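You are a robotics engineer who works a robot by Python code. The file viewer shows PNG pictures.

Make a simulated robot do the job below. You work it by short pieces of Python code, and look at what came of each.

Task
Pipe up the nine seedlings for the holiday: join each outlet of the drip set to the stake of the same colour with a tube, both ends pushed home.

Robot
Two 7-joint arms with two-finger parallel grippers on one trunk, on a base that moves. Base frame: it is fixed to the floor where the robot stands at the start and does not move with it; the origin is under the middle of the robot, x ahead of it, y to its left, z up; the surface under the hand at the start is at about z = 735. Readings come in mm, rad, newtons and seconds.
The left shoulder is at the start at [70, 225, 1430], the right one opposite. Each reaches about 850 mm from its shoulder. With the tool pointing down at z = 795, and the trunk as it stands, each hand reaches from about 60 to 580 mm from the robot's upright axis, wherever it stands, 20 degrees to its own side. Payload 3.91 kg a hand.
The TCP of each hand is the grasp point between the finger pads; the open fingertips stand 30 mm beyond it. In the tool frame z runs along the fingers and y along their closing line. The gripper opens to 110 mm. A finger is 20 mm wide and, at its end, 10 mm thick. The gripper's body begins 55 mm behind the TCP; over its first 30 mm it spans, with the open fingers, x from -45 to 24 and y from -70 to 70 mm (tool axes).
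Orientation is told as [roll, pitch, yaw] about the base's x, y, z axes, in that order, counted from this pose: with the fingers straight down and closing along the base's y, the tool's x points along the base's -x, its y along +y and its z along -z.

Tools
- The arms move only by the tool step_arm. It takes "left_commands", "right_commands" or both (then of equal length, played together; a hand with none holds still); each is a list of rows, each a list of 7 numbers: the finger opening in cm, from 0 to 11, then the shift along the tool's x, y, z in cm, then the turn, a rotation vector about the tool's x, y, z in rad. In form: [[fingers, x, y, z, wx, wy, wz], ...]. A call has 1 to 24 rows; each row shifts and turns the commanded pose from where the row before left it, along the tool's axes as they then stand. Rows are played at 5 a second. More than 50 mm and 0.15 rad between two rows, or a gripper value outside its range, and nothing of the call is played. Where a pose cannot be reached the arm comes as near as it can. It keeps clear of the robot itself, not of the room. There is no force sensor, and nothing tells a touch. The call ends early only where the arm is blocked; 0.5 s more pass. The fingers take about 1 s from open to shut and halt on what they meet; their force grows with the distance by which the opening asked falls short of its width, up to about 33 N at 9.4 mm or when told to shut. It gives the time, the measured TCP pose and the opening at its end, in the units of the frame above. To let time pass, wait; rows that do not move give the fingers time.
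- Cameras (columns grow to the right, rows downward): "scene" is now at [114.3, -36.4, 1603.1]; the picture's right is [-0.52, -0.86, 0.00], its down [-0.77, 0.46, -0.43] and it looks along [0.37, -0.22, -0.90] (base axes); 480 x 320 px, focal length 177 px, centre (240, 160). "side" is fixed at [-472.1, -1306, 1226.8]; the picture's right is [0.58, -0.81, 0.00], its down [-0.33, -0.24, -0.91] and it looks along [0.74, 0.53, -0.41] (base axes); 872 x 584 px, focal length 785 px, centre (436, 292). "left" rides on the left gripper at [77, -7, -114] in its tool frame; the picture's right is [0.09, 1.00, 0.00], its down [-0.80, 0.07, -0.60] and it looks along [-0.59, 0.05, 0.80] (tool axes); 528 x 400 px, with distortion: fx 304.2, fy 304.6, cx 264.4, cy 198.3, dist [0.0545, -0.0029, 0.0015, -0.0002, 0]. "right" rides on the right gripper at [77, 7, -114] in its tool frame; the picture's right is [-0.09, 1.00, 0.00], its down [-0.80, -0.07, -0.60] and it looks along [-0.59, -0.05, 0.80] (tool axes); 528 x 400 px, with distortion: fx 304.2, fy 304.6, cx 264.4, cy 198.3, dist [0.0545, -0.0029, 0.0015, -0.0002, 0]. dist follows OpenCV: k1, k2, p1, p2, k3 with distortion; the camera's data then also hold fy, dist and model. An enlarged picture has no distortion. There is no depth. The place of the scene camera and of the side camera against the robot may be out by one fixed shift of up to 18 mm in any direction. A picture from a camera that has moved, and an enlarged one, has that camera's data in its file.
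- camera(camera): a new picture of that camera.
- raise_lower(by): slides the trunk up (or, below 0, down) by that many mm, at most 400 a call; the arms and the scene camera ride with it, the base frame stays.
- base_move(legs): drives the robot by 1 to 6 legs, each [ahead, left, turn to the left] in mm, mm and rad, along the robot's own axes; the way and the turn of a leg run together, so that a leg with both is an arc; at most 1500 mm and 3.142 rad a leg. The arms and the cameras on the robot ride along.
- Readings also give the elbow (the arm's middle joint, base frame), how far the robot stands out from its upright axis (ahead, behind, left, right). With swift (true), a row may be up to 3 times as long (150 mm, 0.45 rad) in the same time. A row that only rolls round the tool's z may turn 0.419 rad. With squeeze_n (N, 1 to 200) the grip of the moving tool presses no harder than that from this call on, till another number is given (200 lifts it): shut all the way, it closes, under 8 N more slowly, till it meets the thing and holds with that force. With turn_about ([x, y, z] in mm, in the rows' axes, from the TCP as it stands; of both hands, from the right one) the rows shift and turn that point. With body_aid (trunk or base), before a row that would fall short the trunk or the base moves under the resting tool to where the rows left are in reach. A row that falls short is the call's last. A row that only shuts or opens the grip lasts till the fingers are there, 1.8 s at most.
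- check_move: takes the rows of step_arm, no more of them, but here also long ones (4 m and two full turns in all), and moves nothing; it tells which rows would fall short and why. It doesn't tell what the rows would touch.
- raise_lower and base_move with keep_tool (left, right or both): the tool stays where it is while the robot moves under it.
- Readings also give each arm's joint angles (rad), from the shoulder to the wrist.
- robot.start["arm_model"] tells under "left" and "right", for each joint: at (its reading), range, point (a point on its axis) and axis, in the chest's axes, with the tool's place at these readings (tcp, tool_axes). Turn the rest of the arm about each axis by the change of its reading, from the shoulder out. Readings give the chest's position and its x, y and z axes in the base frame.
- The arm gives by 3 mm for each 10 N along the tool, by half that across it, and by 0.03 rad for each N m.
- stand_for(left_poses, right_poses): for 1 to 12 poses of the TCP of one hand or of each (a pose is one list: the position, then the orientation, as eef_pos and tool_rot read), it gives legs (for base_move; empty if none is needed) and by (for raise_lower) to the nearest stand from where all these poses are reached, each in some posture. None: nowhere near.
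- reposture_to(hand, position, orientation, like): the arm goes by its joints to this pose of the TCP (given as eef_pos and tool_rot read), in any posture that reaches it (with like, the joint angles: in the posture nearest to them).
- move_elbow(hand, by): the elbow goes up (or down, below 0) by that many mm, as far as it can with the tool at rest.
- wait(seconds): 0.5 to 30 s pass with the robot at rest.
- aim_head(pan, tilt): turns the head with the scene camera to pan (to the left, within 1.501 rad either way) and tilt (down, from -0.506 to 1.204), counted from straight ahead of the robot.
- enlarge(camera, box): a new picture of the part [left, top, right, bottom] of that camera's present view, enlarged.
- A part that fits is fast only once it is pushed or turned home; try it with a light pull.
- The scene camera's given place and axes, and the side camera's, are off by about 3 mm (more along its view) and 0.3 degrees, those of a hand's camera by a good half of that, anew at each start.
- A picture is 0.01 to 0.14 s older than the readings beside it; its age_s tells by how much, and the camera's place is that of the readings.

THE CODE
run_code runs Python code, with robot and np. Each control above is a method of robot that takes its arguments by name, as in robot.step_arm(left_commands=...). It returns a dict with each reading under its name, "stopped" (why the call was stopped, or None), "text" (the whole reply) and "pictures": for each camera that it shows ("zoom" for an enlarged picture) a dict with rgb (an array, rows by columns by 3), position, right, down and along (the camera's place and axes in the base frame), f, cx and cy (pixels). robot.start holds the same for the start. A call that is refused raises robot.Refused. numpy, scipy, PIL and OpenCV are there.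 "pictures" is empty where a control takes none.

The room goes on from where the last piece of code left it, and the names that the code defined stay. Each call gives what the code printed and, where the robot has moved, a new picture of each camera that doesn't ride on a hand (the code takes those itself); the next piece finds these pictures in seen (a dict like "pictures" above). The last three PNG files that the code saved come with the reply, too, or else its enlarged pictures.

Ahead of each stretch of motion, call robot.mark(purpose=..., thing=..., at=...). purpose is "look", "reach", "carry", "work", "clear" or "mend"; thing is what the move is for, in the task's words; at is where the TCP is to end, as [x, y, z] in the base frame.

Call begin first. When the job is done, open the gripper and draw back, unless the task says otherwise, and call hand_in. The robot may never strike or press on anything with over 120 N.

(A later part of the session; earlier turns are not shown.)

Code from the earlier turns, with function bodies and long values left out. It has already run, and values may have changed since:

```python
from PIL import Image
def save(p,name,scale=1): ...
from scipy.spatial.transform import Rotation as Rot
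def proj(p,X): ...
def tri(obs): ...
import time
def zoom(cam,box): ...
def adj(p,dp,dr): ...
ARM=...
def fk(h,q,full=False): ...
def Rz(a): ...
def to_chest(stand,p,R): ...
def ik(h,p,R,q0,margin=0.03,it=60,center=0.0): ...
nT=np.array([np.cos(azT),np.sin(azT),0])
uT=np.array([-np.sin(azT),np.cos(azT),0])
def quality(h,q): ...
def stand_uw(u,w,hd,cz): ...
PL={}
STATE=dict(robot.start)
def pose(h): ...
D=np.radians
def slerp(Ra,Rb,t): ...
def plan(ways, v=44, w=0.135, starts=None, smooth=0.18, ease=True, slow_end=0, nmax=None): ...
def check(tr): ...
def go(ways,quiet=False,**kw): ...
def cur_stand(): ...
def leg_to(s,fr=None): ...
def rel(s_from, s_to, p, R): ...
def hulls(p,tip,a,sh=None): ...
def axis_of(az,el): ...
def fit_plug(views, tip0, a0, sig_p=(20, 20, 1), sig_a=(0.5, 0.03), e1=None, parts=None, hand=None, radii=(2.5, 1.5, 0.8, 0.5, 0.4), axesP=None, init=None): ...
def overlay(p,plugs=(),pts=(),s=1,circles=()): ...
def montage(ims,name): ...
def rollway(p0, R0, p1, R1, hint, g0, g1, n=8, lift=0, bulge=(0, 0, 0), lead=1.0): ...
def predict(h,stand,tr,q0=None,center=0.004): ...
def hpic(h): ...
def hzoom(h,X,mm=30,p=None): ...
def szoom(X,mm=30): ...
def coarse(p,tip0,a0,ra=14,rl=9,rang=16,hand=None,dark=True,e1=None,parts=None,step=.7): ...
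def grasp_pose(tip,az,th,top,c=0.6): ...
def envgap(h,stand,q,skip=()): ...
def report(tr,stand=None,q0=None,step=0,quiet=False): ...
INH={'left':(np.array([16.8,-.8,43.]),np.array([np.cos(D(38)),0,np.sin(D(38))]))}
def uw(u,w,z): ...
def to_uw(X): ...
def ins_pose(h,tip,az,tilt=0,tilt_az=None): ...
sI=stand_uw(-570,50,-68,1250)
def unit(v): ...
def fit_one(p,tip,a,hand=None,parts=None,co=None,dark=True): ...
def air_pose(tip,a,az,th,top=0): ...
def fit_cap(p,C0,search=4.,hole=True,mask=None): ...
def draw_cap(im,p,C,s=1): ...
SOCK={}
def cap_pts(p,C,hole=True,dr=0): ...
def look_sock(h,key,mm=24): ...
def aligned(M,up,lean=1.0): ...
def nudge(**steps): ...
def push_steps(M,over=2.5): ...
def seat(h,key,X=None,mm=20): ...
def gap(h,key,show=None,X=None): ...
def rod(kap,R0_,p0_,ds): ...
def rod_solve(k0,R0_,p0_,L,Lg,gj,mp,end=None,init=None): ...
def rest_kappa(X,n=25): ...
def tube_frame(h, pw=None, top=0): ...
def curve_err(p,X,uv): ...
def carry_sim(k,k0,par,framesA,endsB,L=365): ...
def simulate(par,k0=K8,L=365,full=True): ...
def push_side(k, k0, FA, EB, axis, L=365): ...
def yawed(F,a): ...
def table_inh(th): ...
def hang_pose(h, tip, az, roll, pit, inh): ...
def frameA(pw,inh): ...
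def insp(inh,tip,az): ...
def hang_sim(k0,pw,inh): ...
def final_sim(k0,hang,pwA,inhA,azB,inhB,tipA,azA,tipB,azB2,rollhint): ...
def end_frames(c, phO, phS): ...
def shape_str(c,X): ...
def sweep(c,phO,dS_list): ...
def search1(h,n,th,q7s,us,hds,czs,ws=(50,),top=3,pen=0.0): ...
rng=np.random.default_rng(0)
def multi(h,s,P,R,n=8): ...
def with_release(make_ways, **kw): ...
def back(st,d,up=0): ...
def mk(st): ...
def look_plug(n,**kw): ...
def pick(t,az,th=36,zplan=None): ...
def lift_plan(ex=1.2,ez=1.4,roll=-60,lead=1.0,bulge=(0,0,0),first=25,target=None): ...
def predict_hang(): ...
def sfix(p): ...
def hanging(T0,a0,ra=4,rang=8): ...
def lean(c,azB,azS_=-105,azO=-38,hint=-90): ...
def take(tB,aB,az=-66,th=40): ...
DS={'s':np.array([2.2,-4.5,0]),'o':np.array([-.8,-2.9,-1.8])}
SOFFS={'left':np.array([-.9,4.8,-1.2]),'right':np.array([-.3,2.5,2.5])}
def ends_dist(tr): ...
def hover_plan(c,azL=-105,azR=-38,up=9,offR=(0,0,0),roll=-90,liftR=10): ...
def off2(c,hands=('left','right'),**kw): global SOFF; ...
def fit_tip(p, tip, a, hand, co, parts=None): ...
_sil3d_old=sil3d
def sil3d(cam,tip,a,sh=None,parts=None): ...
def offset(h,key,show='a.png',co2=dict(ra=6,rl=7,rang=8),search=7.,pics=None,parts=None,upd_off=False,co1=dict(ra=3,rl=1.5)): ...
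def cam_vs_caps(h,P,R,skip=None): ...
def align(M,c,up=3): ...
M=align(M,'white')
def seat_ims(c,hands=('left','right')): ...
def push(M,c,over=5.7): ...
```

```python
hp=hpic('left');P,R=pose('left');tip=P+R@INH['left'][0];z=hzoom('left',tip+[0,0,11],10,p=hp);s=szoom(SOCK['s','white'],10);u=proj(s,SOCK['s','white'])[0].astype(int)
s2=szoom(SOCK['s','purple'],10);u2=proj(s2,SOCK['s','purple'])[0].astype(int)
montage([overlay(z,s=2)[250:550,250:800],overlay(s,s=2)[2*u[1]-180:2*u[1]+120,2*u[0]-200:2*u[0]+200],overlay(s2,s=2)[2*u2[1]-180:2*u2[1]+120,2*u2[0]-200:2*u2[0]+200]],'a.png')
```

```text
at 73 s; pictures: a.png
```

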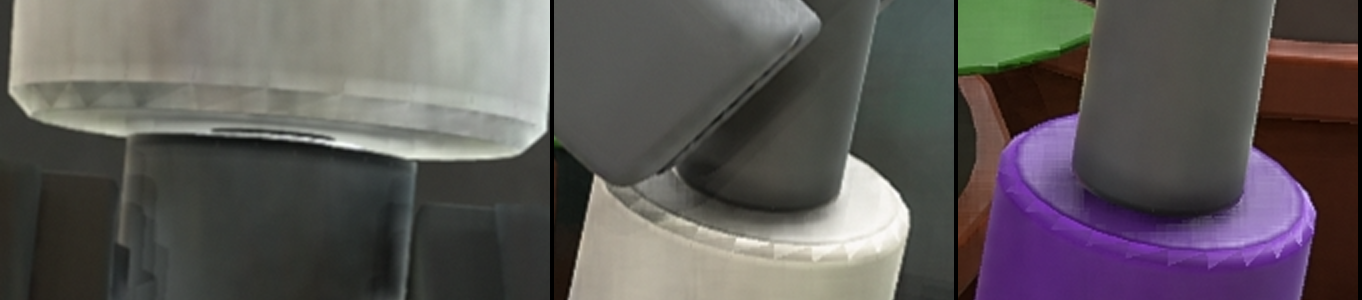

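```python
def close_look(h,c):
    key=('s' if h=='left' else 'o',c);hp=hpic(h);P,R=pose(h);tip=P+R@INH[h][0];z=hzoom(h,tip+[0,0,11],10,p=hp);u=proj(z,tip+[0,0,10.6])[0].astype(int)
    return np.pad(overlay(z,s=1.5),((200,200),(300,300),(0,0)))[int(1.5*u[1])+100:int(1.5*u[1])+300,int(1.5*u[0])+80:int(1.5*u[0])+520]
i0=close_look('left','white')
nudge(left=[([0,0,-2.],0)]);i1=close_look('left','white')
robot.mark(purpose='work',thing='light pull on the tube ends (white)',at=[float(v) for v in pose('left')[0]])
nudge(left=[([0,0,4.5],0)]*2,right=[([0,0,3.85],0)]*2);i2=close_look('left','white')
montage([i0,i1,i2],'a.png');montage(seat_ims('white'),'b.png')
```

```text
at 75 s; pictures: scene, side, a.png, b.png
```

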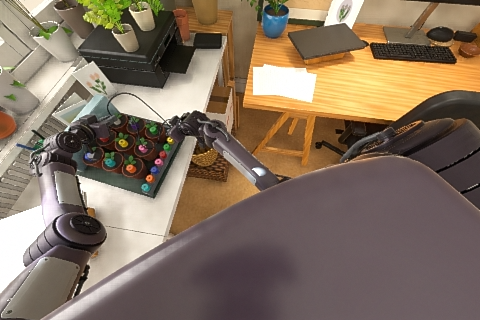

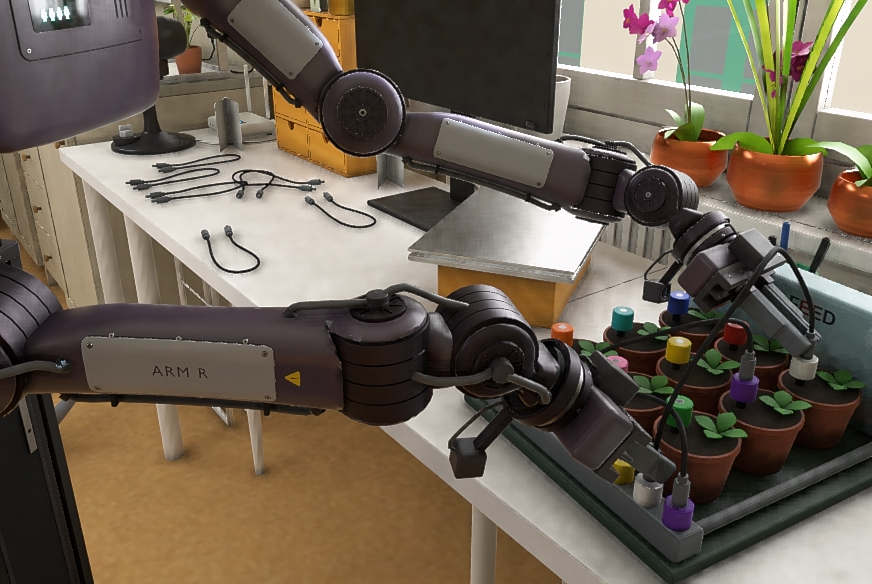

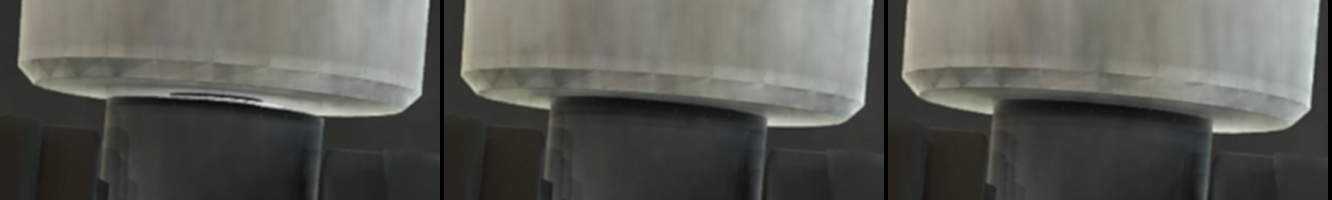

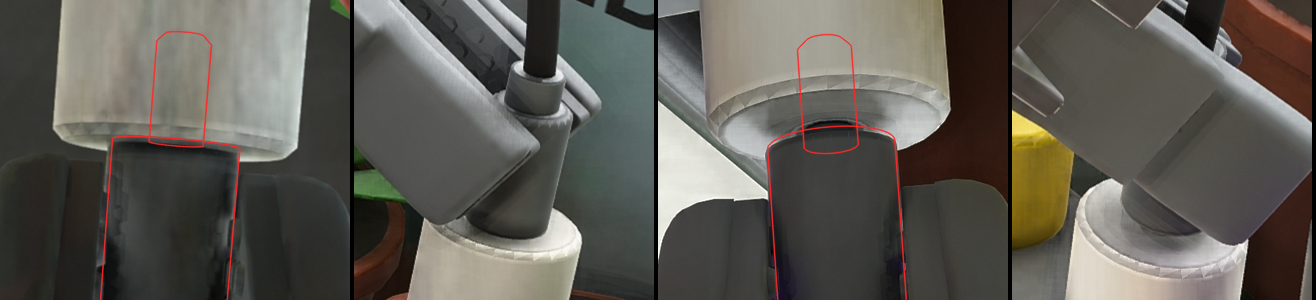

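```python
robot.mark(purpose='work',thing='push the outlet end home (white)',at=[float(v) for v in pose('right')[0]-[0,0,2]])
i0=close_look('right','white')
nudge(right=[([0,0,-3.5],0)]*2+[([0,0,-3.2],0)]);i1=close_look('right','white')
nudge(right=[([0,0,5.1],0)]*2);i2=close_look('right','white')
montage([i0,i1,i2],'a.png')
```

```text
at 77 s; pictures: scene, side, a.png
```

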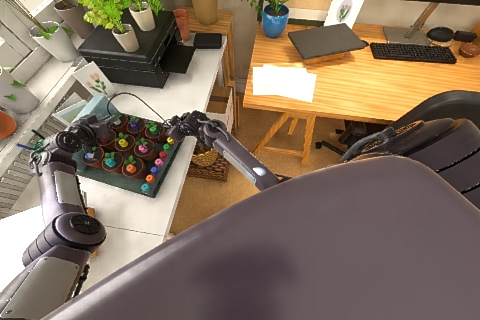

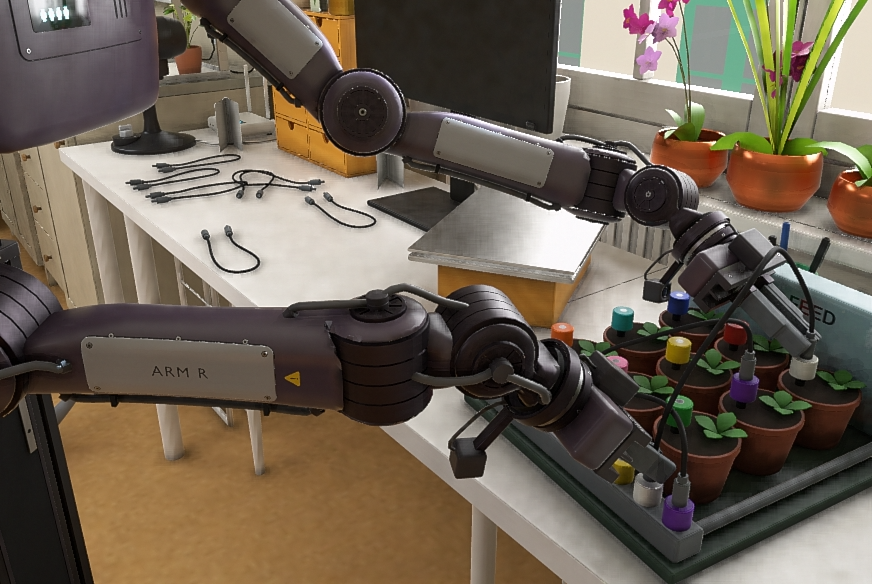

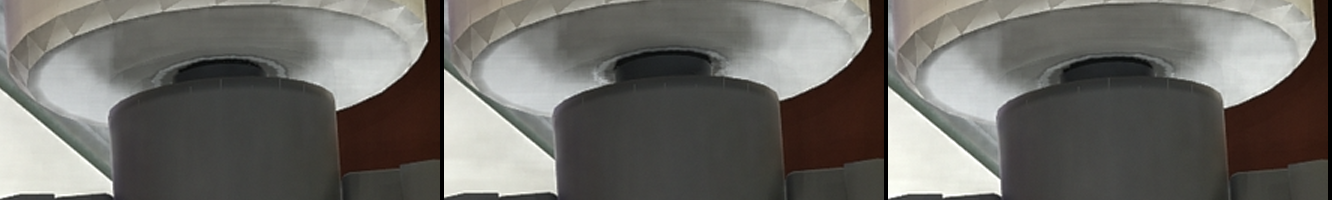

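```python
print(pose('right')[0]-M['right']['P'],np.degrees(Rot.from_matrix(pose('right')[1]@M['right']['R'].T).as_rotvec()),STATE['right_gripper_width'],STATE['right_joint angles'])
save(zoom('side',[560,400,720,530]),'a.png');save(zoom('scene',[140,95,220,148]),'b.png',2);save(hpic('right'),'c.png',1.5)
```

```text
[ -0.13   0.68 -11.59] [ 0.6   0.59 -0.02] 11.5 [0.19, -0.093, -0.199, 1.408, -0.283, -0.773, -0.051]
at 77 s; pictures: a.png, b.png, c.png
```

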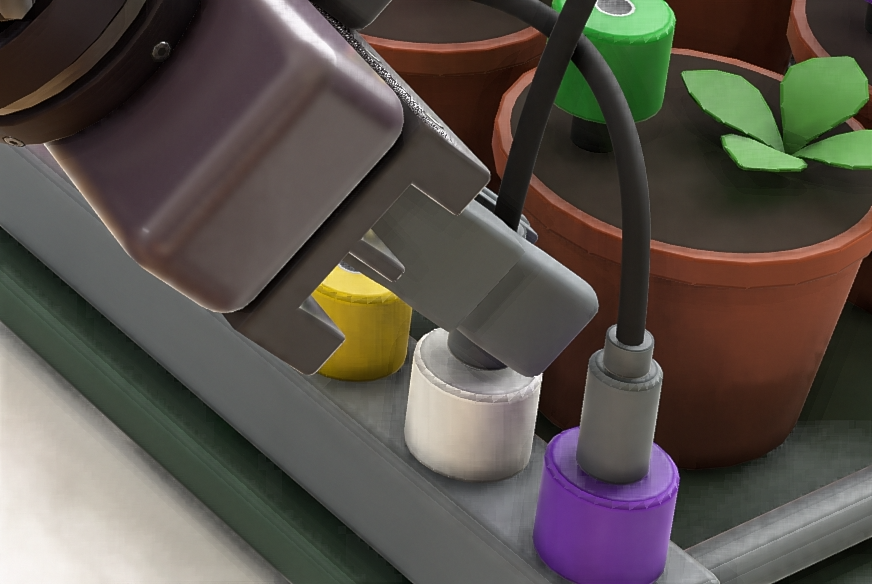

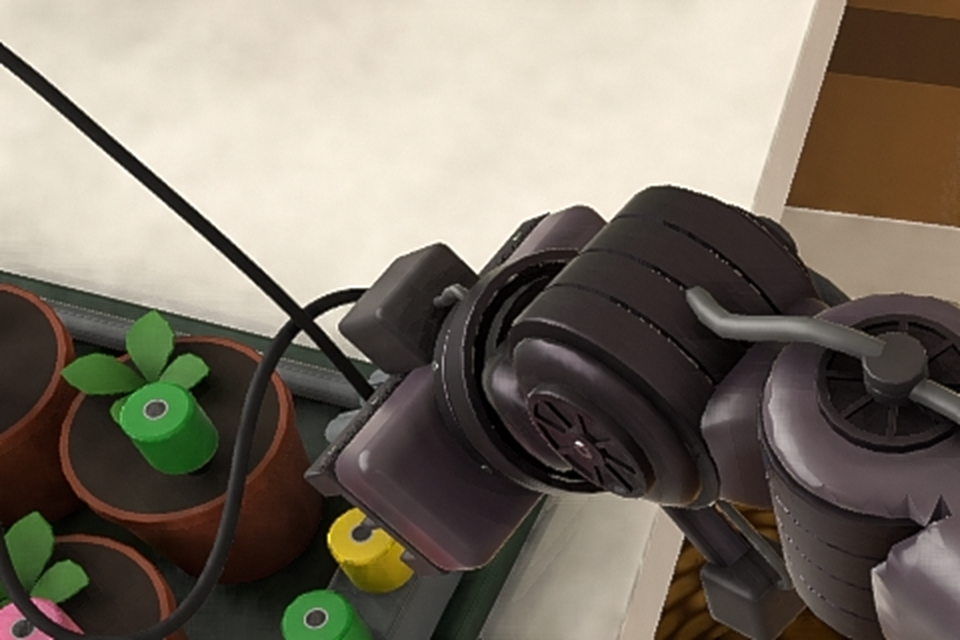

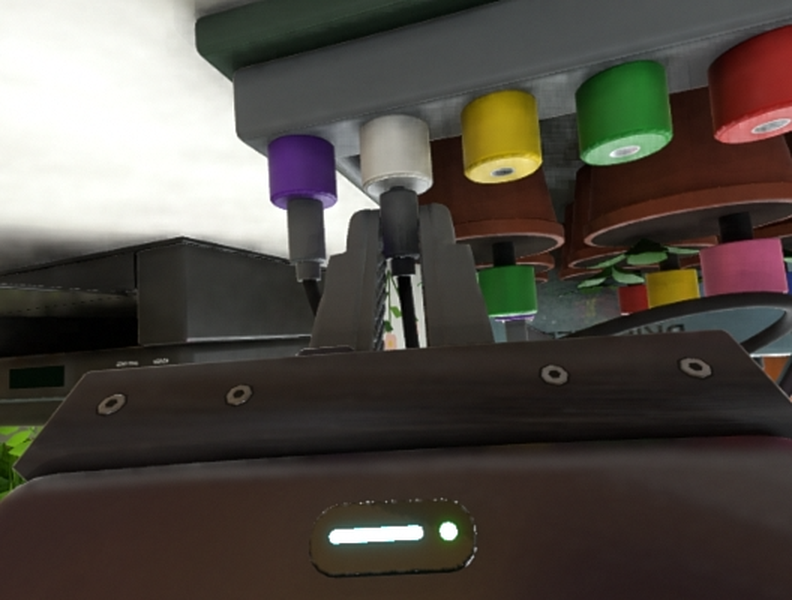

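```python
hp=hpic('right');Xp=SOCK['o','purple']+np.array([2,-6,-2]);z=hzoom('right',Xp,10,p=hp)
zl=hzoom('left',SOCK['s','purple']+np.array([2,-7,0]),10)
montage([overlay(z),overlay(zl)],'a.png')
for k in(('o','teal'),('o','blue'),('o','purple'),('s','teal'),('s','green'),('s','yellow')):
    s=szoom(SOCK[k],14);C,q=fit_cap(s,SOCK[k],2.,hole=k!=('o','purple'));print(k,C-SOCK[k],q)
```

```text
('o', 'teal') [ 0.41 -2.24 -1.41] (0.34, 0.08, -0.05)
('o', 'blue') [-1.04  0.29 -1.32] (0.48, 0.09, 0.18)
('o', 'purple') [ 0.01 -0.04  0.  ] (0.71, 0.03, -0.08)
('s', 'teal') [ 0.01 -0.    0.02] (0.99, 0.05, -0.13)
('s', 'green') [-0.05 -0.02 -0.1 ] (0.83, 0.06, 0.0)
('s', 'yellow') [0.05 0.02 0.11] (1.0, 0.05, -0.02)
at 77 s; pictures: a.png
```

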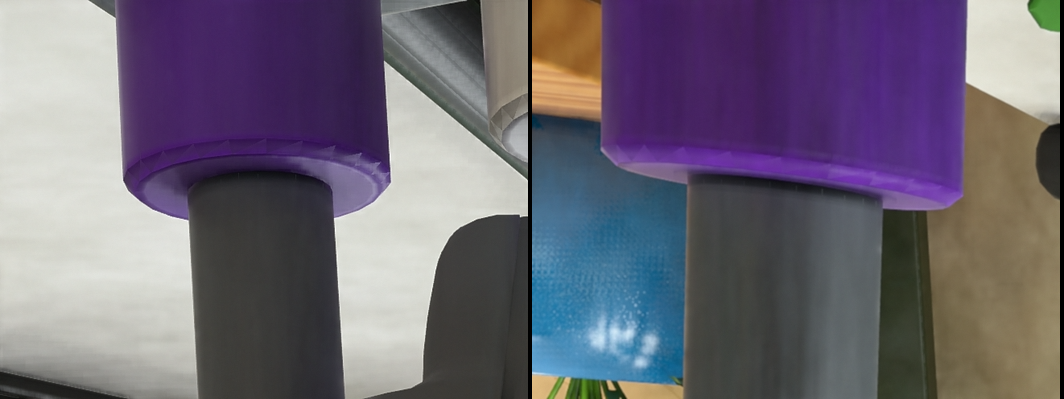

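```python
p_=pose('right')[0]
nudge(right=[([0,0,-5.],0)]*2+[([0,0,-3.],0)]*2);i1=close_look('right','white');print(pose('right')[0]-p_,np.degrees(Rot.from_matrix(pose('right')[1]@M['right']['R'].T).as_rotvec()))
nudge(right=[([0,0,5.],0)]*2);i2=close_look('right','white');print(pose('right')[0]-p_,np.degrees(Rot.from_matrix(pose('right')[1]@M['right']['R'].T).as_rotvec()))
montage([i1,i2,close_look('left','white')],'a.png')
```

```text
[-0.32  1.05 -1.65] [-0.37 -0.26 -0.09]
[-0.44  0.38 -2.44] [0.34 0.22 0.13]
at 78 s; pictures: scene, side, a.png
```

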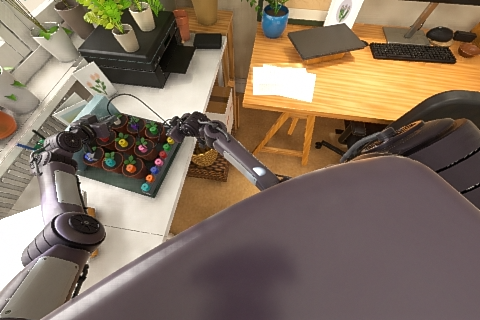

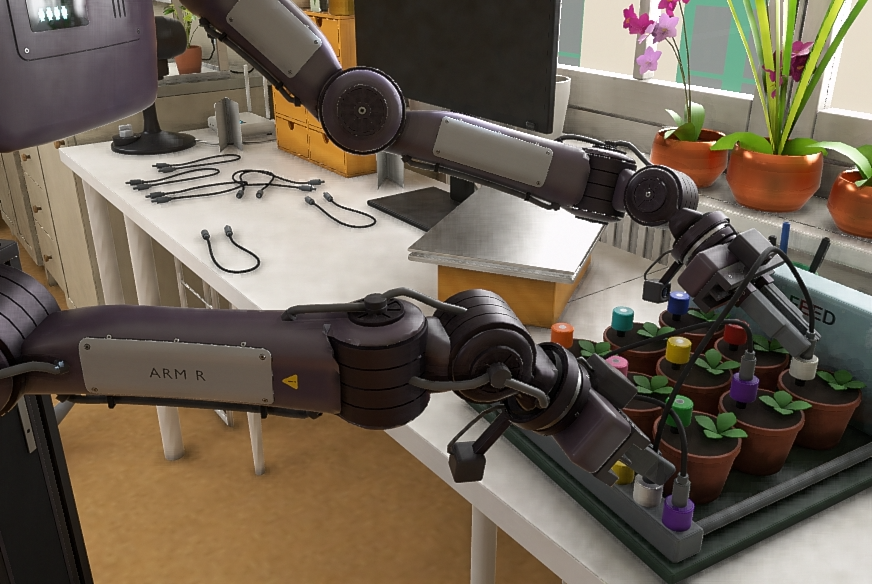

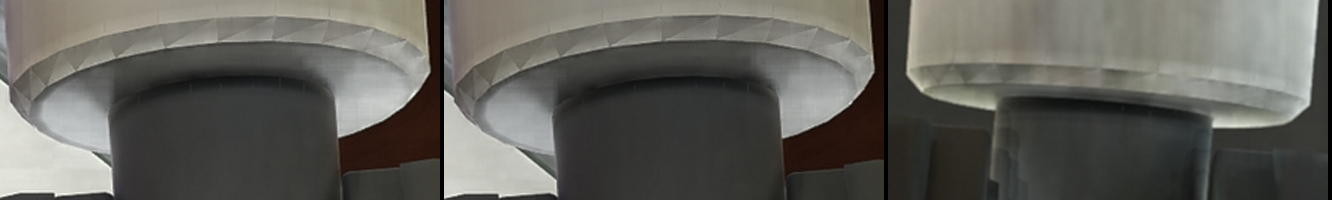

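```python
def with_release(make_ways,dz=None,**kw):
    dz=dz or dict(left=2.,right=2.);st={h:(pose(h)[0]-[0,0,dz[h]],pose(h)[1],26.) for h in('left','right')}
    tr=plan(make_ways(st),starts=st,**kw)
    return {h:[pose(h)+(0.,),(st[h][0],st[h][1],0.)]+t for h,t in tr.items()}
def geoway(p0,R0,p1,R1,g0,g1,n=8,lift=0,bulge=(0,0,0),ex=1.,er=1.):
    W=[]
    for t in np.linspace(0,1,n+1)[1:]:
        b=4*t*(1-t);tx=1-(1-t)**ex;W.append((np.r_[(p0+(p1-p0)*tx)[:2],(p0+(p1-p0)*t)[2]]+[0,0,lift*b]+np.array(bulge)*b,slerp(R0,R1,t**er),g0+(g1-g0)*t))
    return W
WAIT=(lambda P,R,d:(P-axis_of(D(-70),0)*62,R))(*air_pose(uw(-992,310,842),unit(-.08*uT+.34*nT+[0,0,-.94]),D(-70),40))
def reach_plan(n,sP,th=38,dz=None,lift=60,bulge=(0,0,0),ex=1.2,er=1.,hint=None,up=70,quiet=False,extra=0):
    cs=cur_stand();Pg,Rg=grasp_pose(*PL[n][:2],th,0);Pl,Rl=rel(sP,cs,Pg+[0,0,up+extra],Rg)
    def mk(st):
        a=back(st['left'],55,15);b=back(st['right'],55,0)
        WL=geoway(a[0],a[1],Pl,Rl,26,30,lift=lift,bulge=bulge,ex=ex,er=er) if hint is None else rollway(a[0],a[1],Pl,Rl,D(hint),26,30,lift=lift,bulge=bulge)
        return {'left':[a]+WL,'right':[b]+rollway(b[0],b[1],*rel(sI,cs,*WAIT),0,26,40,n=8)}
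    tr=with_release(mk,dz,w=.147,v=48);q=report(tr,quiet=quiet);return tr,q,Pg,Rg
for u in(-570,-480,-380):
    sP=stand_uw(u,50,-68,1250);print(u);tr,q,Pg,Rg=reach_plan('T7f',sP,dz=dict(left=0,right=2.));print(check(tr)[:200])
    Q=predict('left',sP,plan({'left':[(Pg,Rg,28)]},starts={'left':(Pg+[0,0,70],Rg,28)})['left'],q['left']);print('   at grasp',Q[-1])
Image.fromarray(np.zeros((8,8,3),np.uint8)).save('a.png')
```

```text
-570
left 24 rows; end q [-1.11 -0.1   1.09  1.98 -0.43 -1.02 -1.32] err 35.4 margin 0.03@15 cam 117@6 env -13 pots@0
right 24 rows; end q [-0.53  0.22 -0.68  2.09  0.68 -0.29  0.12] err 0.0 margin 0.34@1 cam 122@4 env 55 pots@2
  arm gap 164@0 end 316
left hand would fall short: row 16, 17, 18, 19 (row 16: joint 1, 5 at its end (1 is at the shoulder); short by 44.0 mm and 0.087 rad; another posture of the arm reaches the last pose; with body_aid th
   at grasp [ -0.99  -0.09   0.94   1.79  -0.07  -0.94  -1.62   0.     0.     0.17 154.73]
-480
left 23 rows; end q [-1.12 -0.14  0.8   2.18  0.04 -1.21 -1.58] err 36.8 margin 0.03@15 cam 102@21 env -13 pots@0
right 23 rows; end q [-0.54  0.22 -0.68  2.09  0.67 -0.28  0.12] err 0.0 margin 0.34@1 cam 122@4 env 55 pots@2
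  arm gap 164@0 end 313
left hand would fall short: row 16, 17, 18, 19 (row 16: joint 1, 5 at its end (1 is at the shoulder); short by 35.0 mm and 0.07 rad; another posture of the arm reaches the last pose; with body_aid the
   at grasp [ -1.04  -0.05   0.63   1.96   0.32  -1.09  -1.71   0.     0.     0.11 154.05]
-380
left 21 rows; end q [-1.    0.17  0.76  2.23 -1.32 -1.52 -0.1 ] err 48.7 margin 0.03@15 cam 71@20 env -13 pots@0
right 21 rows; end q [-0.55  0.21 -0.67  2.09  0.65 -0.28  0.11] err 0.0 margin 0.34@1 cam 122@4 env 55 pots@2
  arm gap 164@0 end 321
left hand would fall short: row 15, 16, 17, 18 (row 15: joint 1, 5 at its end (1 is at the shoulder); short by 12.0 mm and 0.035 rad; another posture of the arm reaches the last pose; with body_aid th
   at grasp [-1.11  0.72  0.35  2.01 -1.1  -1.32  0.35  0.    0.    0.04 90.97]
at 78 s; pictures: scene, side, a.png
```

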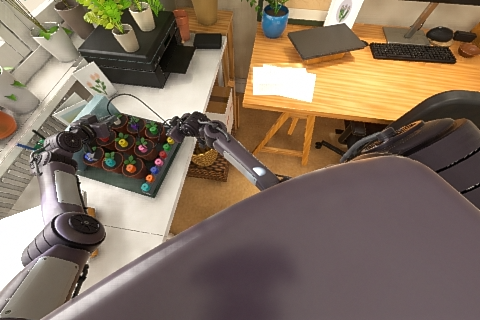

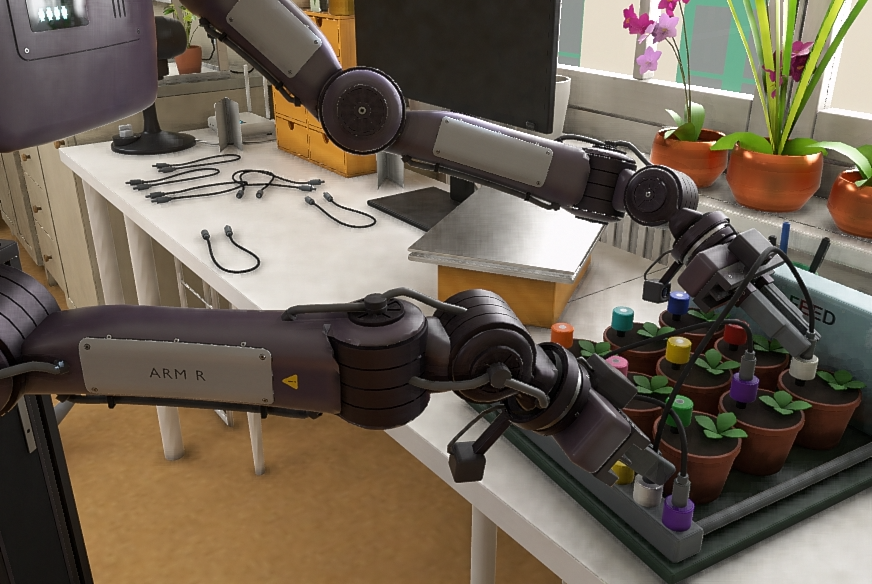

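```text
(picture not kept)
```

```python
_pred=predict
def predict(h,stand,tr,q0=None,center=0.0): return _pred(h,stand,tr,q0,center)
def world_fk(h,stand,q):
    p,R=fk(h,q);B=Rz(stand[2]);return B@p+np.array([stand[0],stand[1],stand[3]])+B@[5,0,0],B@R
def jointway(h,stand,q0,q1,g0,g1,end,start,n=10,lift=0,bulge=(0,0,0)):
    W=[];e0=start[0]-world_fk(h,stand,q0)[0];e1=end[0]-world_fk(h,stand,q1)[0]
    for t in np.linspace(0,1,n+1)[1:-1]:
        p,R=world_fk(h,stand,q0*(1-t)+q1*t);b=4*t*(1-t);W.append((p+e0*(1-t)+e1*t+[0,0,lift*b]+np.array(bulge)*b,R,g0+(g1-g0)*t))
    return W+[(end[0],end[1],g1)]
def goals(h,s,P,R,n=14,minq=.25):
    pc,Rc=to_chest(s,P,R);rg=ARM[h]['rg'];out=[]
    for i in range(n):
        x=rg[:,0]+(rg[:,1]-rg[:,0])*rng.uniform(.1,.9,7);q,ep,er=ik(h,pc,Rc,x,it=40,center=rng.choice([.003,.03]))
        if ep<1 and er<.01 and quality(h,q)>minq and all(np.abs(q-o).max()>.25 for o in out): out.append(q)
    return out
def score_tr(h,stand,t,q0=None,skip0=3):
    Q=predict(h,stand,t,q0);eg=min(envgap(h,stand,q[:7])[0] for q in Q[skip0:]);el=min(quality(h,q[:7]) for q in Q[skip0:])
    return (-Q[:,7].max()/20 if Q[:,7].max()>1 else min(el,(eg-15)/60,.45)),Q,eg
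def reach_search(n,stands,th=38,dz=None,up=70,ngoal=12,extra=0):
    cs=cur_stand();Pg,Rg=grasp_pose(*PL[n][:2],th,0);res=[];dz=dz or dict(left=2.,right=2.)
    st={h:(pose(h)[0]-[0,0,dz[h]],pose(h)[1],26.) for h in('left','right')};a=back(st['left'],55,20);b=back(st['right'],55,0)
    qa=predict('left',cs,[a])[-1,:7];WR=[b]+rollway(b[0],b[1],*rel(sI,cs,*WAIT),0,26,40,n=10)
    for sP in stands:
        end=rel(sP,(cs[0],cs[1],cs[2],sP[3]),Pg+[0,0,up+extra],Rg);end=(end[0]+[0,0,cs[3]-sP[3]],end[1])
        for q1 in goals('left',cs,*end,n=ngoal):
            for lift in(30,90):
                WL=[a]+jointway('left',cs,qa,q1,26,30,end,a,lift=lift);t=plan({'left':WL},starts=st,w=.147,v=48)['left']
                sc,Q,eg=score_tr('left',cs,t)
                if sc>0:
                    Q2=predict('left',sP,[(Pg+[0,0,up*f],Rg,28) for f in(1,.66,.33,0)],Q[-1,:7]);sc=min(sc,quality('left',Q2[-1,:7]) if Q2[:,7].max()<1 else -1,(envgap('left',sP,Q2[-1,:7],('table',))[0]-10)/60)
                res.append((sc-len(t)*.004-np.hypot(sP[0]-cs[0],sP[1]-cs[1])/6000-abs(sP[2]-cs[2])*.1,sc,len(t),sP,WL,Q[-1,:7],eg))
    res.sort(key=lambda r:-r[0])
    for r in res[:5]: print('%.2f %.2f rows %d'%r[:3],to_uw(np.array([r[3][0],r[3][1],r[3][3]])).round(),round(np.degrees(r[3][2])),r[5],round(r[6]))
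    r=res[0];tr=with_release(lambda s_:{'left':r[4],'right':WR},dz,w=.147,v=48);report(tr);c=check(tr);print(c[:300]);return tr,r[3],Pg,Rg,c
t0=time.time()
tr,sP,Pg,Rg,c_=reach_search('T7f',[cur_stand()]+[stand_uw(u,50,hd,1250) for u,hd in((-560,-45),(-450,-45),(-500,-25),(-400,-20))],dz=dict(left=0,right=2.));print(time.time()-t0)
print([to_uw(t[0]).round() for t in tr['left'][::3]])
Image.fromarray(np.zeros((8,8,3),np.uint8)).save('a.png')
```

```text
-0.47 -0.35 rows 20 [-560.   50. 1250.] -45 [-1.12  0.69  0.72  2.03 -0.89 -1.19 -0.48] -6
-0.55 -0.43 rows 19 [-560.   50. 1250.] -45 [-1.09  0.65  0.72  2.04 -0.85 -1.2  -0.56] -11
-0.55 -0.43 rows 20 [-560.   50. 1250.] -45 [-1.1   0.67  0.72  2.03 -0.87 -1.19 -0.52] -11
-0.56 -0.43 rows 21 [-560.   50. 1250.] -45 [-1.12  0.7   0.72  2.03 -0.89 -1.18 -0.46] -11
-0.56 -0.43 rows 21 [-560.   50. 1250.] -45 [-1.12  0.7   0.72  2.03 -0.89 -1.18 -0.46] -11
left 21 rows; end q [-1.12  0.69  0.72  2.03 -0.89 -1.19 -0.48] err 0.0 margin 0.04@21 cam 92@14 env -13 pots@0
right 21 rows; end q [-0.7  -0.05 -0.47  2.11  0.39 -0.21 -0.05] err 0.1 margin 0.31@1 cam 120@4 env 55 pots@1
  arm gap 164@0 end 320
every row is in reach
9.829327821731567
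[array([-1036.,   671.,   865.]), array([-1019.,   670.,   882.]), array([-900.,  721.,  908.]), array([-767.,  770.,  915.]), array([-634.,  772.,  920.]), array([-518.,  717.,  887.]), array([-402.,  646.,  848.]), array([-311.,  596.,  835.])]
at 78 s; pictures: scene, side, a.png
```

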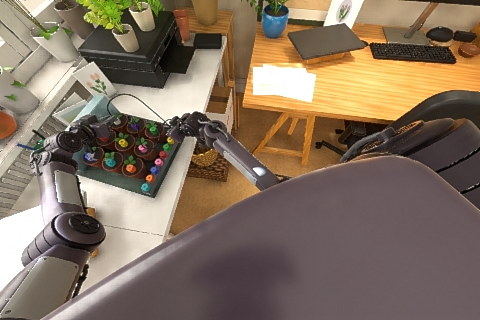

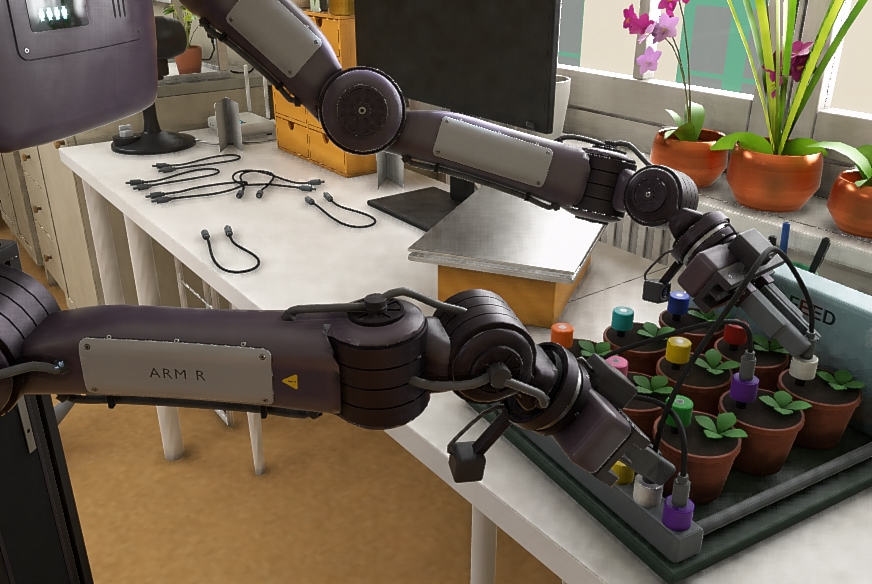

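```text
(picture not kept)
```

```python
Pg,Rg=grasp_pose(*PL['T7f'][:2],38,0)
for u,hd in((-570,-68),(-640,-68),(-570,-50),(-570,-30),(-480,-30),(-480,-10),(-400,-10)):
    s=stand_uw(u,50,hd,1250);G=goals('left',s,Pg+[0,0,70],Rg,n=24,minq=.05);G.sort(key=lambda q:-quality('left',q))
    print(u,hd,' | '.join('%.2f %s'%(quality('left',q),q) for q in G[:3]))
Image.fromarray(np.zeros((8,8,3),np.uint8)).save('a.png')
```

```text
-570 -68 0.53 [-0.38  1.9  -1.54  1.99 -0.06 -0.64  0.69] | 0.53 [ 2.27  1.21  1.97  1.99  0.02 -0.64  0.84] | 0.33 [ 0.42 -0.07  2.07  1.97  0.5  -0.94  2.54]
-640 -68 0.72 [-0.36  1.82 -1.73  1.8   0.14 -0.52  0.63] | 0.71 [ 2.21  1.31  1.86  1.79  0.2  -0.54  0.77] | 0.41 [ 1.8   1.25  2.16  1.79  0.26 -0.56  0.89]
-570 -50 0.48 [ 0.52  1.9  -1.68  2.03 -0.66 -0.77  0.38] | 0.47 [ 0.13  1.9  -1.37  2.04 -0.61 -0.73  0.48] | 0.47 [-0.55  2.   -0.89  2.05 -0.49 -0.67  0.68]
-570 -30 0.52 [-0.63  0.7   0.41  1.97 -0.79 -1.38 -0.84] | 0.52 [-0.64  0.56  0.24  2.    0.41 -1.4  -1.95] | 0.43 [-0.5   0.47  0.14  1.94  1.02 -1.36 -2.57]
-480 -30 0.41 [-0.56  0.81 -0.07  2.09  0.27 -1.6  -1.46] | 0.40 [-0.53  0.86 -0.17  2.08  0.54 -1.61 -1.64] | 0.40 [-0.52  0.65  0.16  2.07 -0.62 -1.61 -0.88]
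-480 -10 0.33 [ 0.22  0.78 -0.87  1.86  0.53 -1.68 -1.71] | 0.33 [ 0.08  0.64 -0.45  1.86 -0.56 -1.68 -0.98] | 0.31 [ 0.3   0.79 -0.99  1.84  0.79 -1.69 -1.89]
-400 -10 0.20 [ 0.3   0.65 -0.94  1.87  0.1  -1.81 -1.26] | 0.20 [ 0.23  0.6  -0.8   1.87 -0.2  -1.81 -1.08] | 0.18 [ 0.18  0.53 -0.66  1.85 -0.5  -1.82 -0.9 ]
at 78 s; pictures: a.png
```

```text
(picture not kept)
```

```python
def score_tr(h,stand,t,q0=None,skip0=5):
    Q=predict(h,stand,t,q0);eg=min(envgap(h,stand,q[:7])[0] for q in Q[skip0:]);el=min(quality(h,q[:7]) for q in Q[2:])
    return (-Q[:,7].max()/20 if Q[:,7].max()>1 else min(el,(eg-10)/60,.45)),Q,eg
cs=cur_stand();st={'left':(pose('left')[0],pose('left')[1],26.)};a=back(st['left'],55,30);qa=predict('left',cs,[a])[-1,:7];print(qa)
for q1 in(np.array([-0.38,1.9,-1.54,1.99,-0.06,-0.64,0.69]),):
    q1=ik('left',*to_chest(cs,Pg+[0,0,70],Rg),q1)[0]
    for lift in(0,60):
        WL=[a]+jointway('left',cs,qa,q1,26,30,(Pg+[0,0,70],Rg),a,lift=lift);t=plan({'left':WL},starts=st,w=.147,v=48)['left'];sc,Q,eg=score_tr('left',cs,t);print(lift,sc,eg,len(t));print(Q[::4]);print([to_uw(x[0]).round() for x in t[::4]]);print(check({'left':t})[:200])
    print('pure joint path',[(round(envgap('left',cs,qa+(q1-qa)*f)[0]),envgap('left',cs,qa+(q1-qa)*f)[1]) for f in np.linspace(0,1,11)])
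Image.fromarray(np.zeros((8,8,3),np.uint8)).save('a.png')
```

```text
[ 0.62 -0.    0.46  1.01 -0.92 -0.75 -0.17]
0 -0.8333333333333334 -40.0 26
[[  0.78   0.03   0.39   0.57  -0.7   -0.53  -0.41   0.     0.     0.43 142.41]
 [  0.5    0.12   0.37   1.15  -0.79  -0.84  -0.23   0.03   0.     0.52 122.44]
 [  0.13   0.36   0.13   1.42  -0.49  -0.91  -0.41   0.03   0.     0.76 120.4 ]
 [ -0.31   0.53   0.09   1.6   -0.36  -0.89  -0.48   0.01   0.     0.84 122.86]
 [ -0.78   0.62   0.23   1.75  -0.35  -0.87  -0.49   0.01   0.     0.38 124.31]
 [ -1.12   0.34   0.59   1.88  -0.37  -0.91  -0.8    0.     0.     0.04 129.01]
 [ -1.12  -0.07   1.03   1.98  -0.42  -1.02  -1.28   0.01   0.     0.03 140.26]]
[array([-1036.,   671.,   865.]), array([-913.,  717.,  888.]), array([-763.,  720.,  797.]), array([-608.,  653.,  715.]), array([-437.,  580.,  691.]), array([-267.,  513.,  731.]), array([-126.,  457.,  824.])]
every row is in reach
60 -0.5 -20.0 26
[[  0.78   0.03   0.39   0.57  -0.7   -0.53  -0.41   0.     0.     0.43 142.41]
 [  0.53   0.11   0.38   1.19  -0.85  -0.9   -0.18   0.03   0.     0.51 118.51]
 [  0.16   0.35   0.21   1.53  -0.68  -1.04  -0.29   0.04   0.     0.76 109.78]
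 [ -0.33   0.52   0.23   1.76  -0.6   -1.01  -0.35   0.02   0.     0.75 112.91]
 [ -0.82   0.59   0.38   1.89  -0.53  -0.94  -0.4    0.01   0.     0.33 118.39]
 [ -1.12   0.3    0.67   1.95  -0.49  -0.95  -0.76   0.04   0.     0.03 126.16]
 [ -1.12  -0.07   1.04   1.99  -0.44  -1.02  -1.27   0.01   0.     0.03 139.7 ]]
[array([-1036.,   671.,   865.]), array([-916.,  716.,  913.]), array([-765.,  721.,  855.]), array([-612.,  655.,  775.]), array([-446.,  584.,  737.]), array([-275.,  517.,  756.]), array([-127.,  458.,  826.])]
every row is in reach
pure joint path [(44, 'pots'), (13, 'tank'), (-3, 'tank'), (7, 'tank'), (-20, 'laptop'), (-23, 'laptop'), (-40, 'laptop'), (-20, 'laptop'), (-14, 'table'), (35, 'table'), (116, 'table')]
at 78 s; pictures: scene, side, a.png
```

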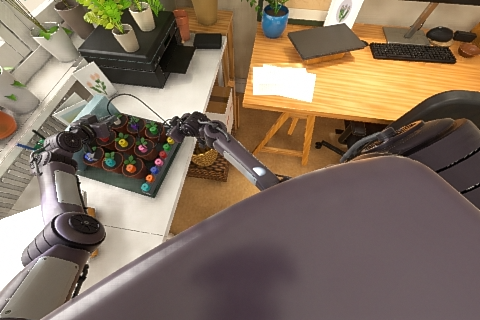

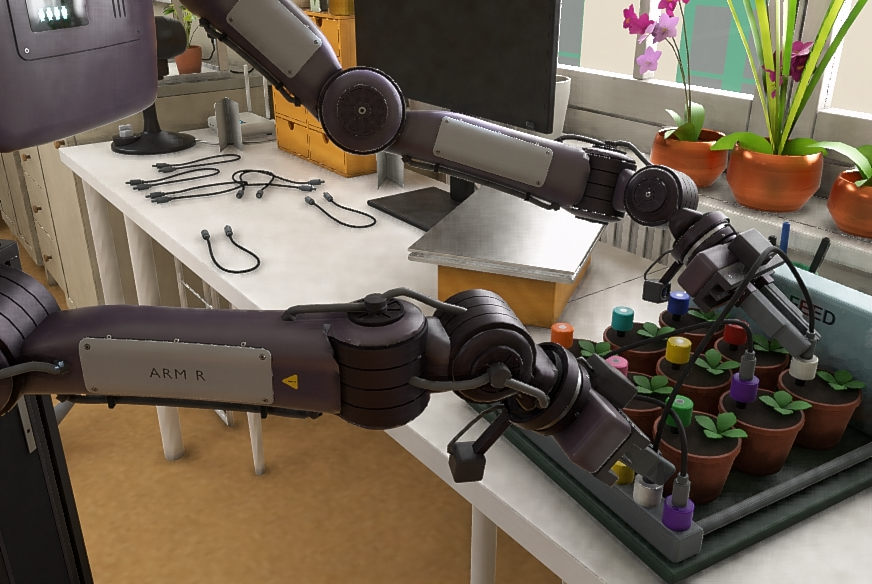

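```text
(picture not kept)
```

```python
def sweep_gap(s0,s1,q,n=8):
    leg=np.array(leg_to(s1,s0));out={}
    for h in q:
        g=[]
        for f in np.linspace(0,1,n):
            t=leg[2]*f;d=np.r_[leg[:2]*f,0];d=Rz(t/2)@d*(np.sin(t/2)/(t/2) if abs(t)>1e-5 else 1);d=Rz(s0[2])@d
            g.append(envgap(h,(s0[0]+d[0],s0[1]+d[1],s0[2]+t,s0[3]),q[h]))
        out[h]=min(g)
    return out
def reach_search(n,stands,th=38,dz=None,up=70,tries=((90,0,1.),(130,60,1.),(130,120,1.),(170,60,1.3)),hint=None,extra=0):
    cs=cur_stand();Pg,Rg=grasp_pose(*PL[n][:2],th,0);res=[];dz=dz or dict(left=2.,right=2.)
    st={h:(pose(h)[0]-[0,0,dz[h]],pose(h)[1],26.) for h in('left','right')};a=back(st['left'],50,35);b=back(st['right'],55,0)
    WR=[b]+rollway(b[0],b[1],*rel(sI,cs,*WAIT),0,26,40,n=10)
    for sP in stands:
        end=rel(sP[:3]+(cs[3],),cs,Pg+[0,0,up+extra],Rg)
        for lift,bu,er in tries:
            WL=[a]+(geoway(a[0],a[1],*end,26,30,n=10,lift=lift,bulge=nT*bu,er=er) if hint is None else rollway(a[0],a[1],*end,D(hint),26,30,n=10,lift=lift,bulge=nT*bu,lead=er))
            t=plan({'left':WL},starts=st,w=.147,v=48)['left'];sc,Q,eg=score_tr('left',cs,t);sg=(0,'');q2=0
            if sc>0:
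                sg=sweep_gap(cs,sP,{'left':Q[-1,:7]})['left'];Q2=predict('left',sP,[(Pg+[0,0,(up+extra)*f],Rg,28) for f in(1,.66,.33,0)],Q[-1,:7]);q2=quality('left',Q2[-1,:7]) if Q2[:,7].max()<1 else -1
                sc=min(sc,q2,(sg[0]-10)/60,(envgap('left',sP,Q2[-1,:7],('table',))[0]-5)/60)
            res.append((min(sc,.3)-len(t)*.004-np.hypot(sP[0]-cs[0],sP[1]-cs[1])/6000-abs(sP[2]-cs[2])*.1,sc,len(t),sP,WL,Q[-1,:7],eg,(lift,bu,er),sg,q2))
    res.sort(key=lambda r:-r[0])
    for r in res[:4]: print('%.2f %.2f rows %d'%r[:3],to_uw(np.array([r[3][0],r[3][1],r[3][3]])).round(),round(np.degrees(r[3][2])),r[5],round(r[6]),r[7],'sweep %.0f %s'%r[8],'%.2f'%r[9])
    r=res[0];tr=with_release(lambda s_:{'left':r[4],'right':WR},dz,w=.147,v=48);q=report(tr);c=check(tr);print(c[:300],sweep_gap(cs,r[3],{h:q[h] for h in('left','right')}));return tr,r[3],Pg,Rg,c
t0=time.time()
tr,sP,Pg,Rg,c_=reach_search('T7f',[stand_uw(u,50,hd,1250) for u,hd in((-570,-38),(-570,-28),(-520,-28),(-620,-28),(-570,-18),(-500,-18))],dz=dict(left=0,right=2.));print(time.time()-t0)
print([to_uw(t[0]).round() for t in tr['left'][::3]])
Image.fromarray(np.zeros((8,8,3),np.uint8)).save('a.png')
```

```text
-0.25 -0.12 rows 20 [-570.   50. 1250.] -38 [-0.85  0.48  0.58  2.04 -0.3  -1.34 -1.32] 27 (130, 120, 1.0) sweep 0  0.00
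-0.39 -0.26 rows 18 [-570.   50. 1250.] -38 [-0.84  0.48  0.58  2.04 -0.28 -1.34 -1.34] 26 (90, 0, 1.0) sweep 0  0.00
-0.49 -0.35 rows 18 [-570.   50. 1250.] -28 [-0.55  0.74  0.35  1.94 -0.9  -1.39 -0.74] -11 (90, 0, 1.0) sweep 0  0.00
-0.49 -0.35 rows 18 [-570.   50. 1250.] -28 [-0.61  0.66  0.34  1.98 -0.44 -1.42 -1.19] -11 (130, 60, 1.0) sweep 0  0.00
left 21 rows; end q [-0.85  0.48  0.58  2.04 -0.3  -1.34 -1.32] err 0.1 margin 0.03@9 cam 55@9 env -13 pots@0
right 21 rows; end q [-0.7  -0.05 -0.48  2.11  0.39 -0.21 -0.05] err 0.0 margin 0.31@1 cam 121@5 env 55 pots@1
  arm gap 164@0 end 320
every row is in reach {'left': (38.059098073268274, 'laptop'), 'right': (125.51862372437563, 'table')}
6.581474542617798
[array([-1036.,   671.,   865.]), array([-1022.,   670.,   884.]), array([-925.,  710.,  965.]), array([-803.,  757., 1007.]), array([-667.,  766., 1007.]), array([-542.,  733.,  963.]), array([-437.,  677.,  894.]), array([-371.,  627.,  835.])]
at 78 s; pictures: scene, side, a.png
```

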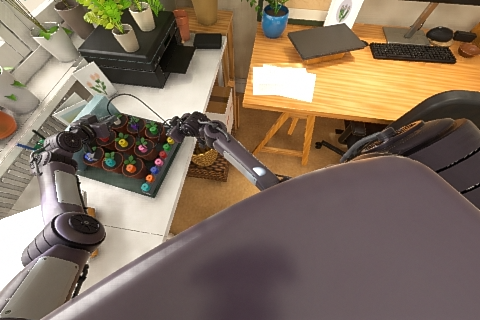

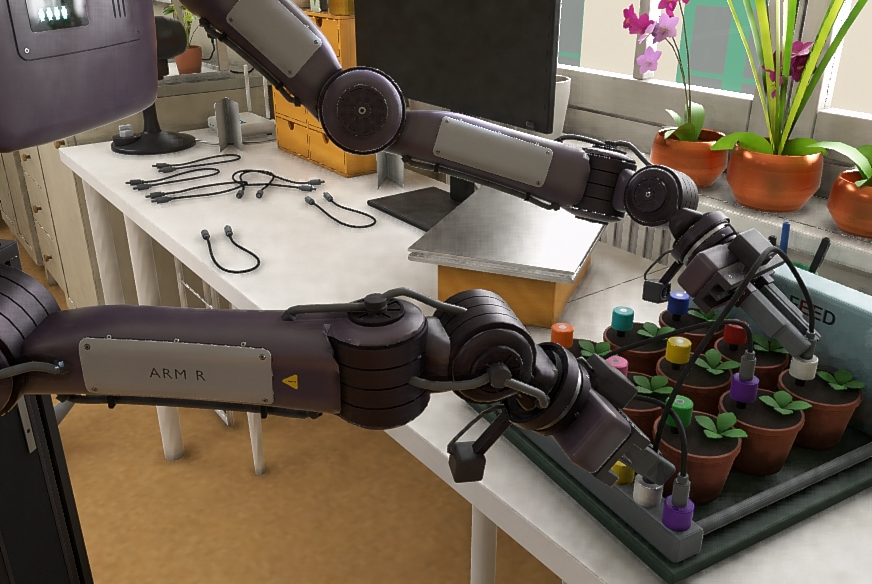

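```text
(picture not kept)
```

```python
def aer(R):
    z=R[:,2];az=np.arctan2(z[1],z[0]);el=np.arcsin(z[2]);x=unit(np.array([0,0,-1.])+z*z[2]);y=np.cross(z,x);return np.array([az,el,np.arctan2(R[:,0]@y,R[:,0]@x)])
def from_aer(v):
    z=axis_of(v[0],v[1]);x=unit(np.array([0,0,-1.])+z*z[2]);return np.stack([x,np.cross(z,x),z],1)@Rz(v[2])
def aerway(p0,R0,p1,R1,daz,droll,g0,g1,n=10,lift=0,bulge=(0,0,0),ea=1.,er=1.,del_=0.,ex=1.,ez=1.):
    a0,a1=aer(R0),aer(R1);d=a1-a0
    for i,hint in((0,daz),(2,droll)): d[i]+=2*np.pi*np.round((D(hint)-d[i])/(2*np.pi))
    W=[]
    for t in np.linspace(0,1,n+1)[1:]:
        b=4*t*(1-t);v=a0+d*[t**ea,t,t**er]+[0,D(del_)*b,0];W.append((np.r_[(p0+(p1-p0)*t**ex)[:2],(p0+(p1-p0)*t**ez)[2]]+[0,0,lift*b]+np.array(bulge)*b,from_aer(v),g0+(g1-g0)*t))
    return W
def reach_search(n,stands,daz,droll,th=38,dz=None,up=70,extra=0,N=40,seed=0,lifts=(40,170),bul=(-40,130)):
    cs=cur_stand();Pg,Rg=grasp_pose(*PL[n][:2],th,0);res=[];dz=dz or dict(left=2.,right=2.);g=np.random.default_rng(seed)
    st={h:(pose(h)[0]-[0,0,dz[h]],pose(h)[1],26.) for h in('left','right')};a=back(st['left'],50,35);b=back(st['right'],55,0)
    WR=[b]+rollway(b[0],b[1],*rel(sI,cs,*WAIT),0,26,40,n=10)
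    for i in range(N):
        sP=stands[i%len(stands)];end=rel(sP[:3]+(cs[3],),cs,Pg+[0,0,up+extra],Rg)
        kw=dict(lift=g.uniform(*lifts),bulge=nT*g.uniform(*bul),ea=np.exp(g.uniform(-.3,.5)),er=np.exp(g.uniform(-.35,.35)),del_=g.uniform(-20,15))
        WL=[a]+aerway(a[0],a[1],*end,daz,droll,26,30,**kw)
        t=plan({'left':WL},starts=st,w=.147,v=48)['left'];sc,Q,eg=score_tr('left',cs,t);sg=(0,'');q2=0
        if sc>0:
            sg=sweep_gap(cs,sP,{'left':Q[-1,:7]})['left'];Q2=predict('left',sP,[(Pg+[0,0,(up+extra)*f],Rg,28) for f in(1,.66,.33,0)],Q[-1,:7]);q2=quality('left',Q2[-1,:7]) if Q2[:,7].max()<1 else -1
            sc=min(sc,q2,(sg[0]-10)/60,(envgap('left',sP,Q2[-1,:7],('table',))[0]-5)/60)
        res.append((min(sc,.3)-len(t)*.004-np.hypot(sP[0]-cs[0],sP[1]-cs[1])/6000-abs(sP[2]-cs[2])*.1,sc,len(t),sP,WL,Q[-1,:7],eg,np.array([kw['lift'],kw['bulge']@nT,kw['ea'],kw['er'],kw['del_']]),sg,q2))
    res.sort(key=lambda r:-r[0])
    for r in res[:4]: print('%.2f %.2f rows %d'%r[:3],to_uw(np.array([r[3][0],r[3][1],r[3][3]])).round(),round(np.degrees(r[3][2])),r[5],round(r[6]),r[7],'sweep %.0f %s'%r[8],'%.2f'%r[9])
    r=res[0];tr=with_release(lambda s_:{'left':r[4],'right':WR},dz,w=.147,v=48);q=report(tr);c=check(tr);print(c[:300],sweep_gap(cs,r[3],{h:q[h] for h in('left','right')}));print([to_uw(t[0]).round() for t in tr['left'][::3]]);return tr,r[3],Pg,Rg,c
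t0=time.time()
tr,sP,Pg,Rg,c_=reach_search('T7f',[stand_uw(u,50,hd,1250) for u,hd in((-570,-45),(-570,-38),(-540,-38),(-570,-30))],120,180,dz=dict(left=0,right=2.),N=60);print(time.time()-t0)
Image.fromarray(np.zeros((8,8,3),np.uint8)).save('a.png')
```

```text
0.15 0.30 rows 24 [-570.   50. 1250.] -38 [-0.83  0.44  0.55  2.05 -0.09 -1.34 -1.53] 32 [118.37  71.37   1.54   0.74   9.22] sweep 38 laptop 0.34
0.14 0.28 rows 23 [-570.   50. 1250.] -38 [-0.86  0.54  0.61  2.03 -0.54 -1.32 -1.07] 27 [118.29 123.61   0.78   1.     6.04] sweep 38 laptop 0.28
0.14 0.28 rows 21 [-540.   50. 1250.] -38 [-0.79  0.72  0.53  2.02 -1.13 -1.35 -0.39] 27 [121.78 117.62   1.05   1.37  -2.5 ] sweep 27 laptop 0.35
0.13 0.28 rows 23 [-540.   50. 1250.] -38 [-0.85  0.54  0.51  2.08 -0.35 -1.4  -1.18] 27 [136.77 104.82   0.83   1.15   8.74] sweep 27 laptop 0.32
left 25 rows; end q [-0.83  0.44  0.55  2.05 -0.09 -1.34 -1.53] err 0.1 margin 0.30@20 cam 129@4 env -13 pots@0
right 25 rows; end q [-0.7  -0.05 -0.47  2.11  0.39 -0.21 -0.05] err 0.0 margin 0.31@1 cam 120@5 env 55 pots@1
  arm gap 164@0 end 320
every row is in reach {'left': (38.05691530540737, 'laptop'), 'right': (125.52727331610132, 'table')}
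[array([-1036.,   671.,   865.]), array([-1022.,   670.,   884.]), array([-956.,  681.,  945.]), array([-892.,  700.,  974.]), array([-803.,  716.,  997.]), array([-702.,  720., 1000.]), array([-595.,  707.,  976.]), array([-485.,  677.,  922.]), array([-385.,  634.,  847.])]
14.057236909866333
at 78 s; pictures: scene, side, a.png
```

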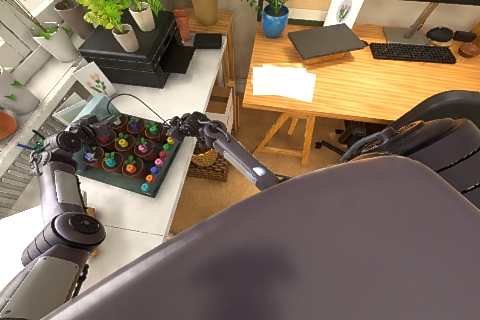

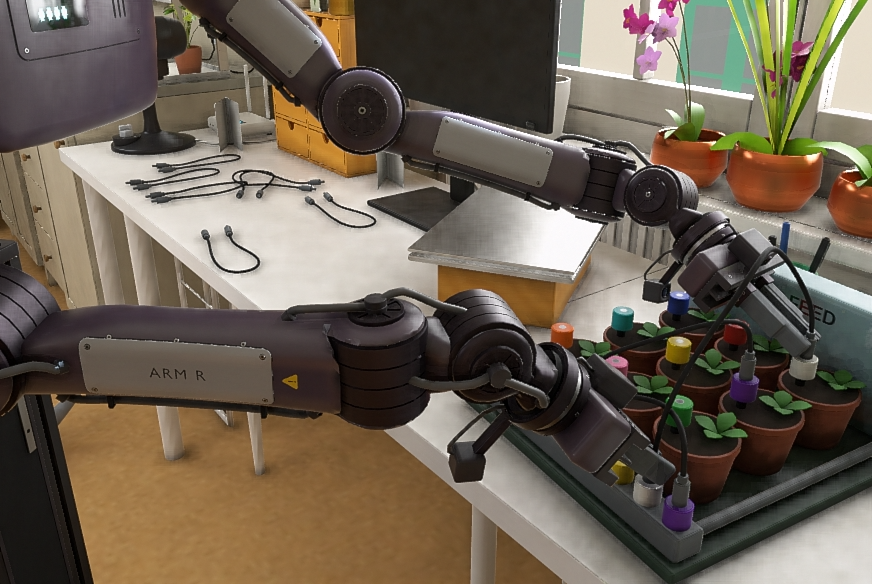

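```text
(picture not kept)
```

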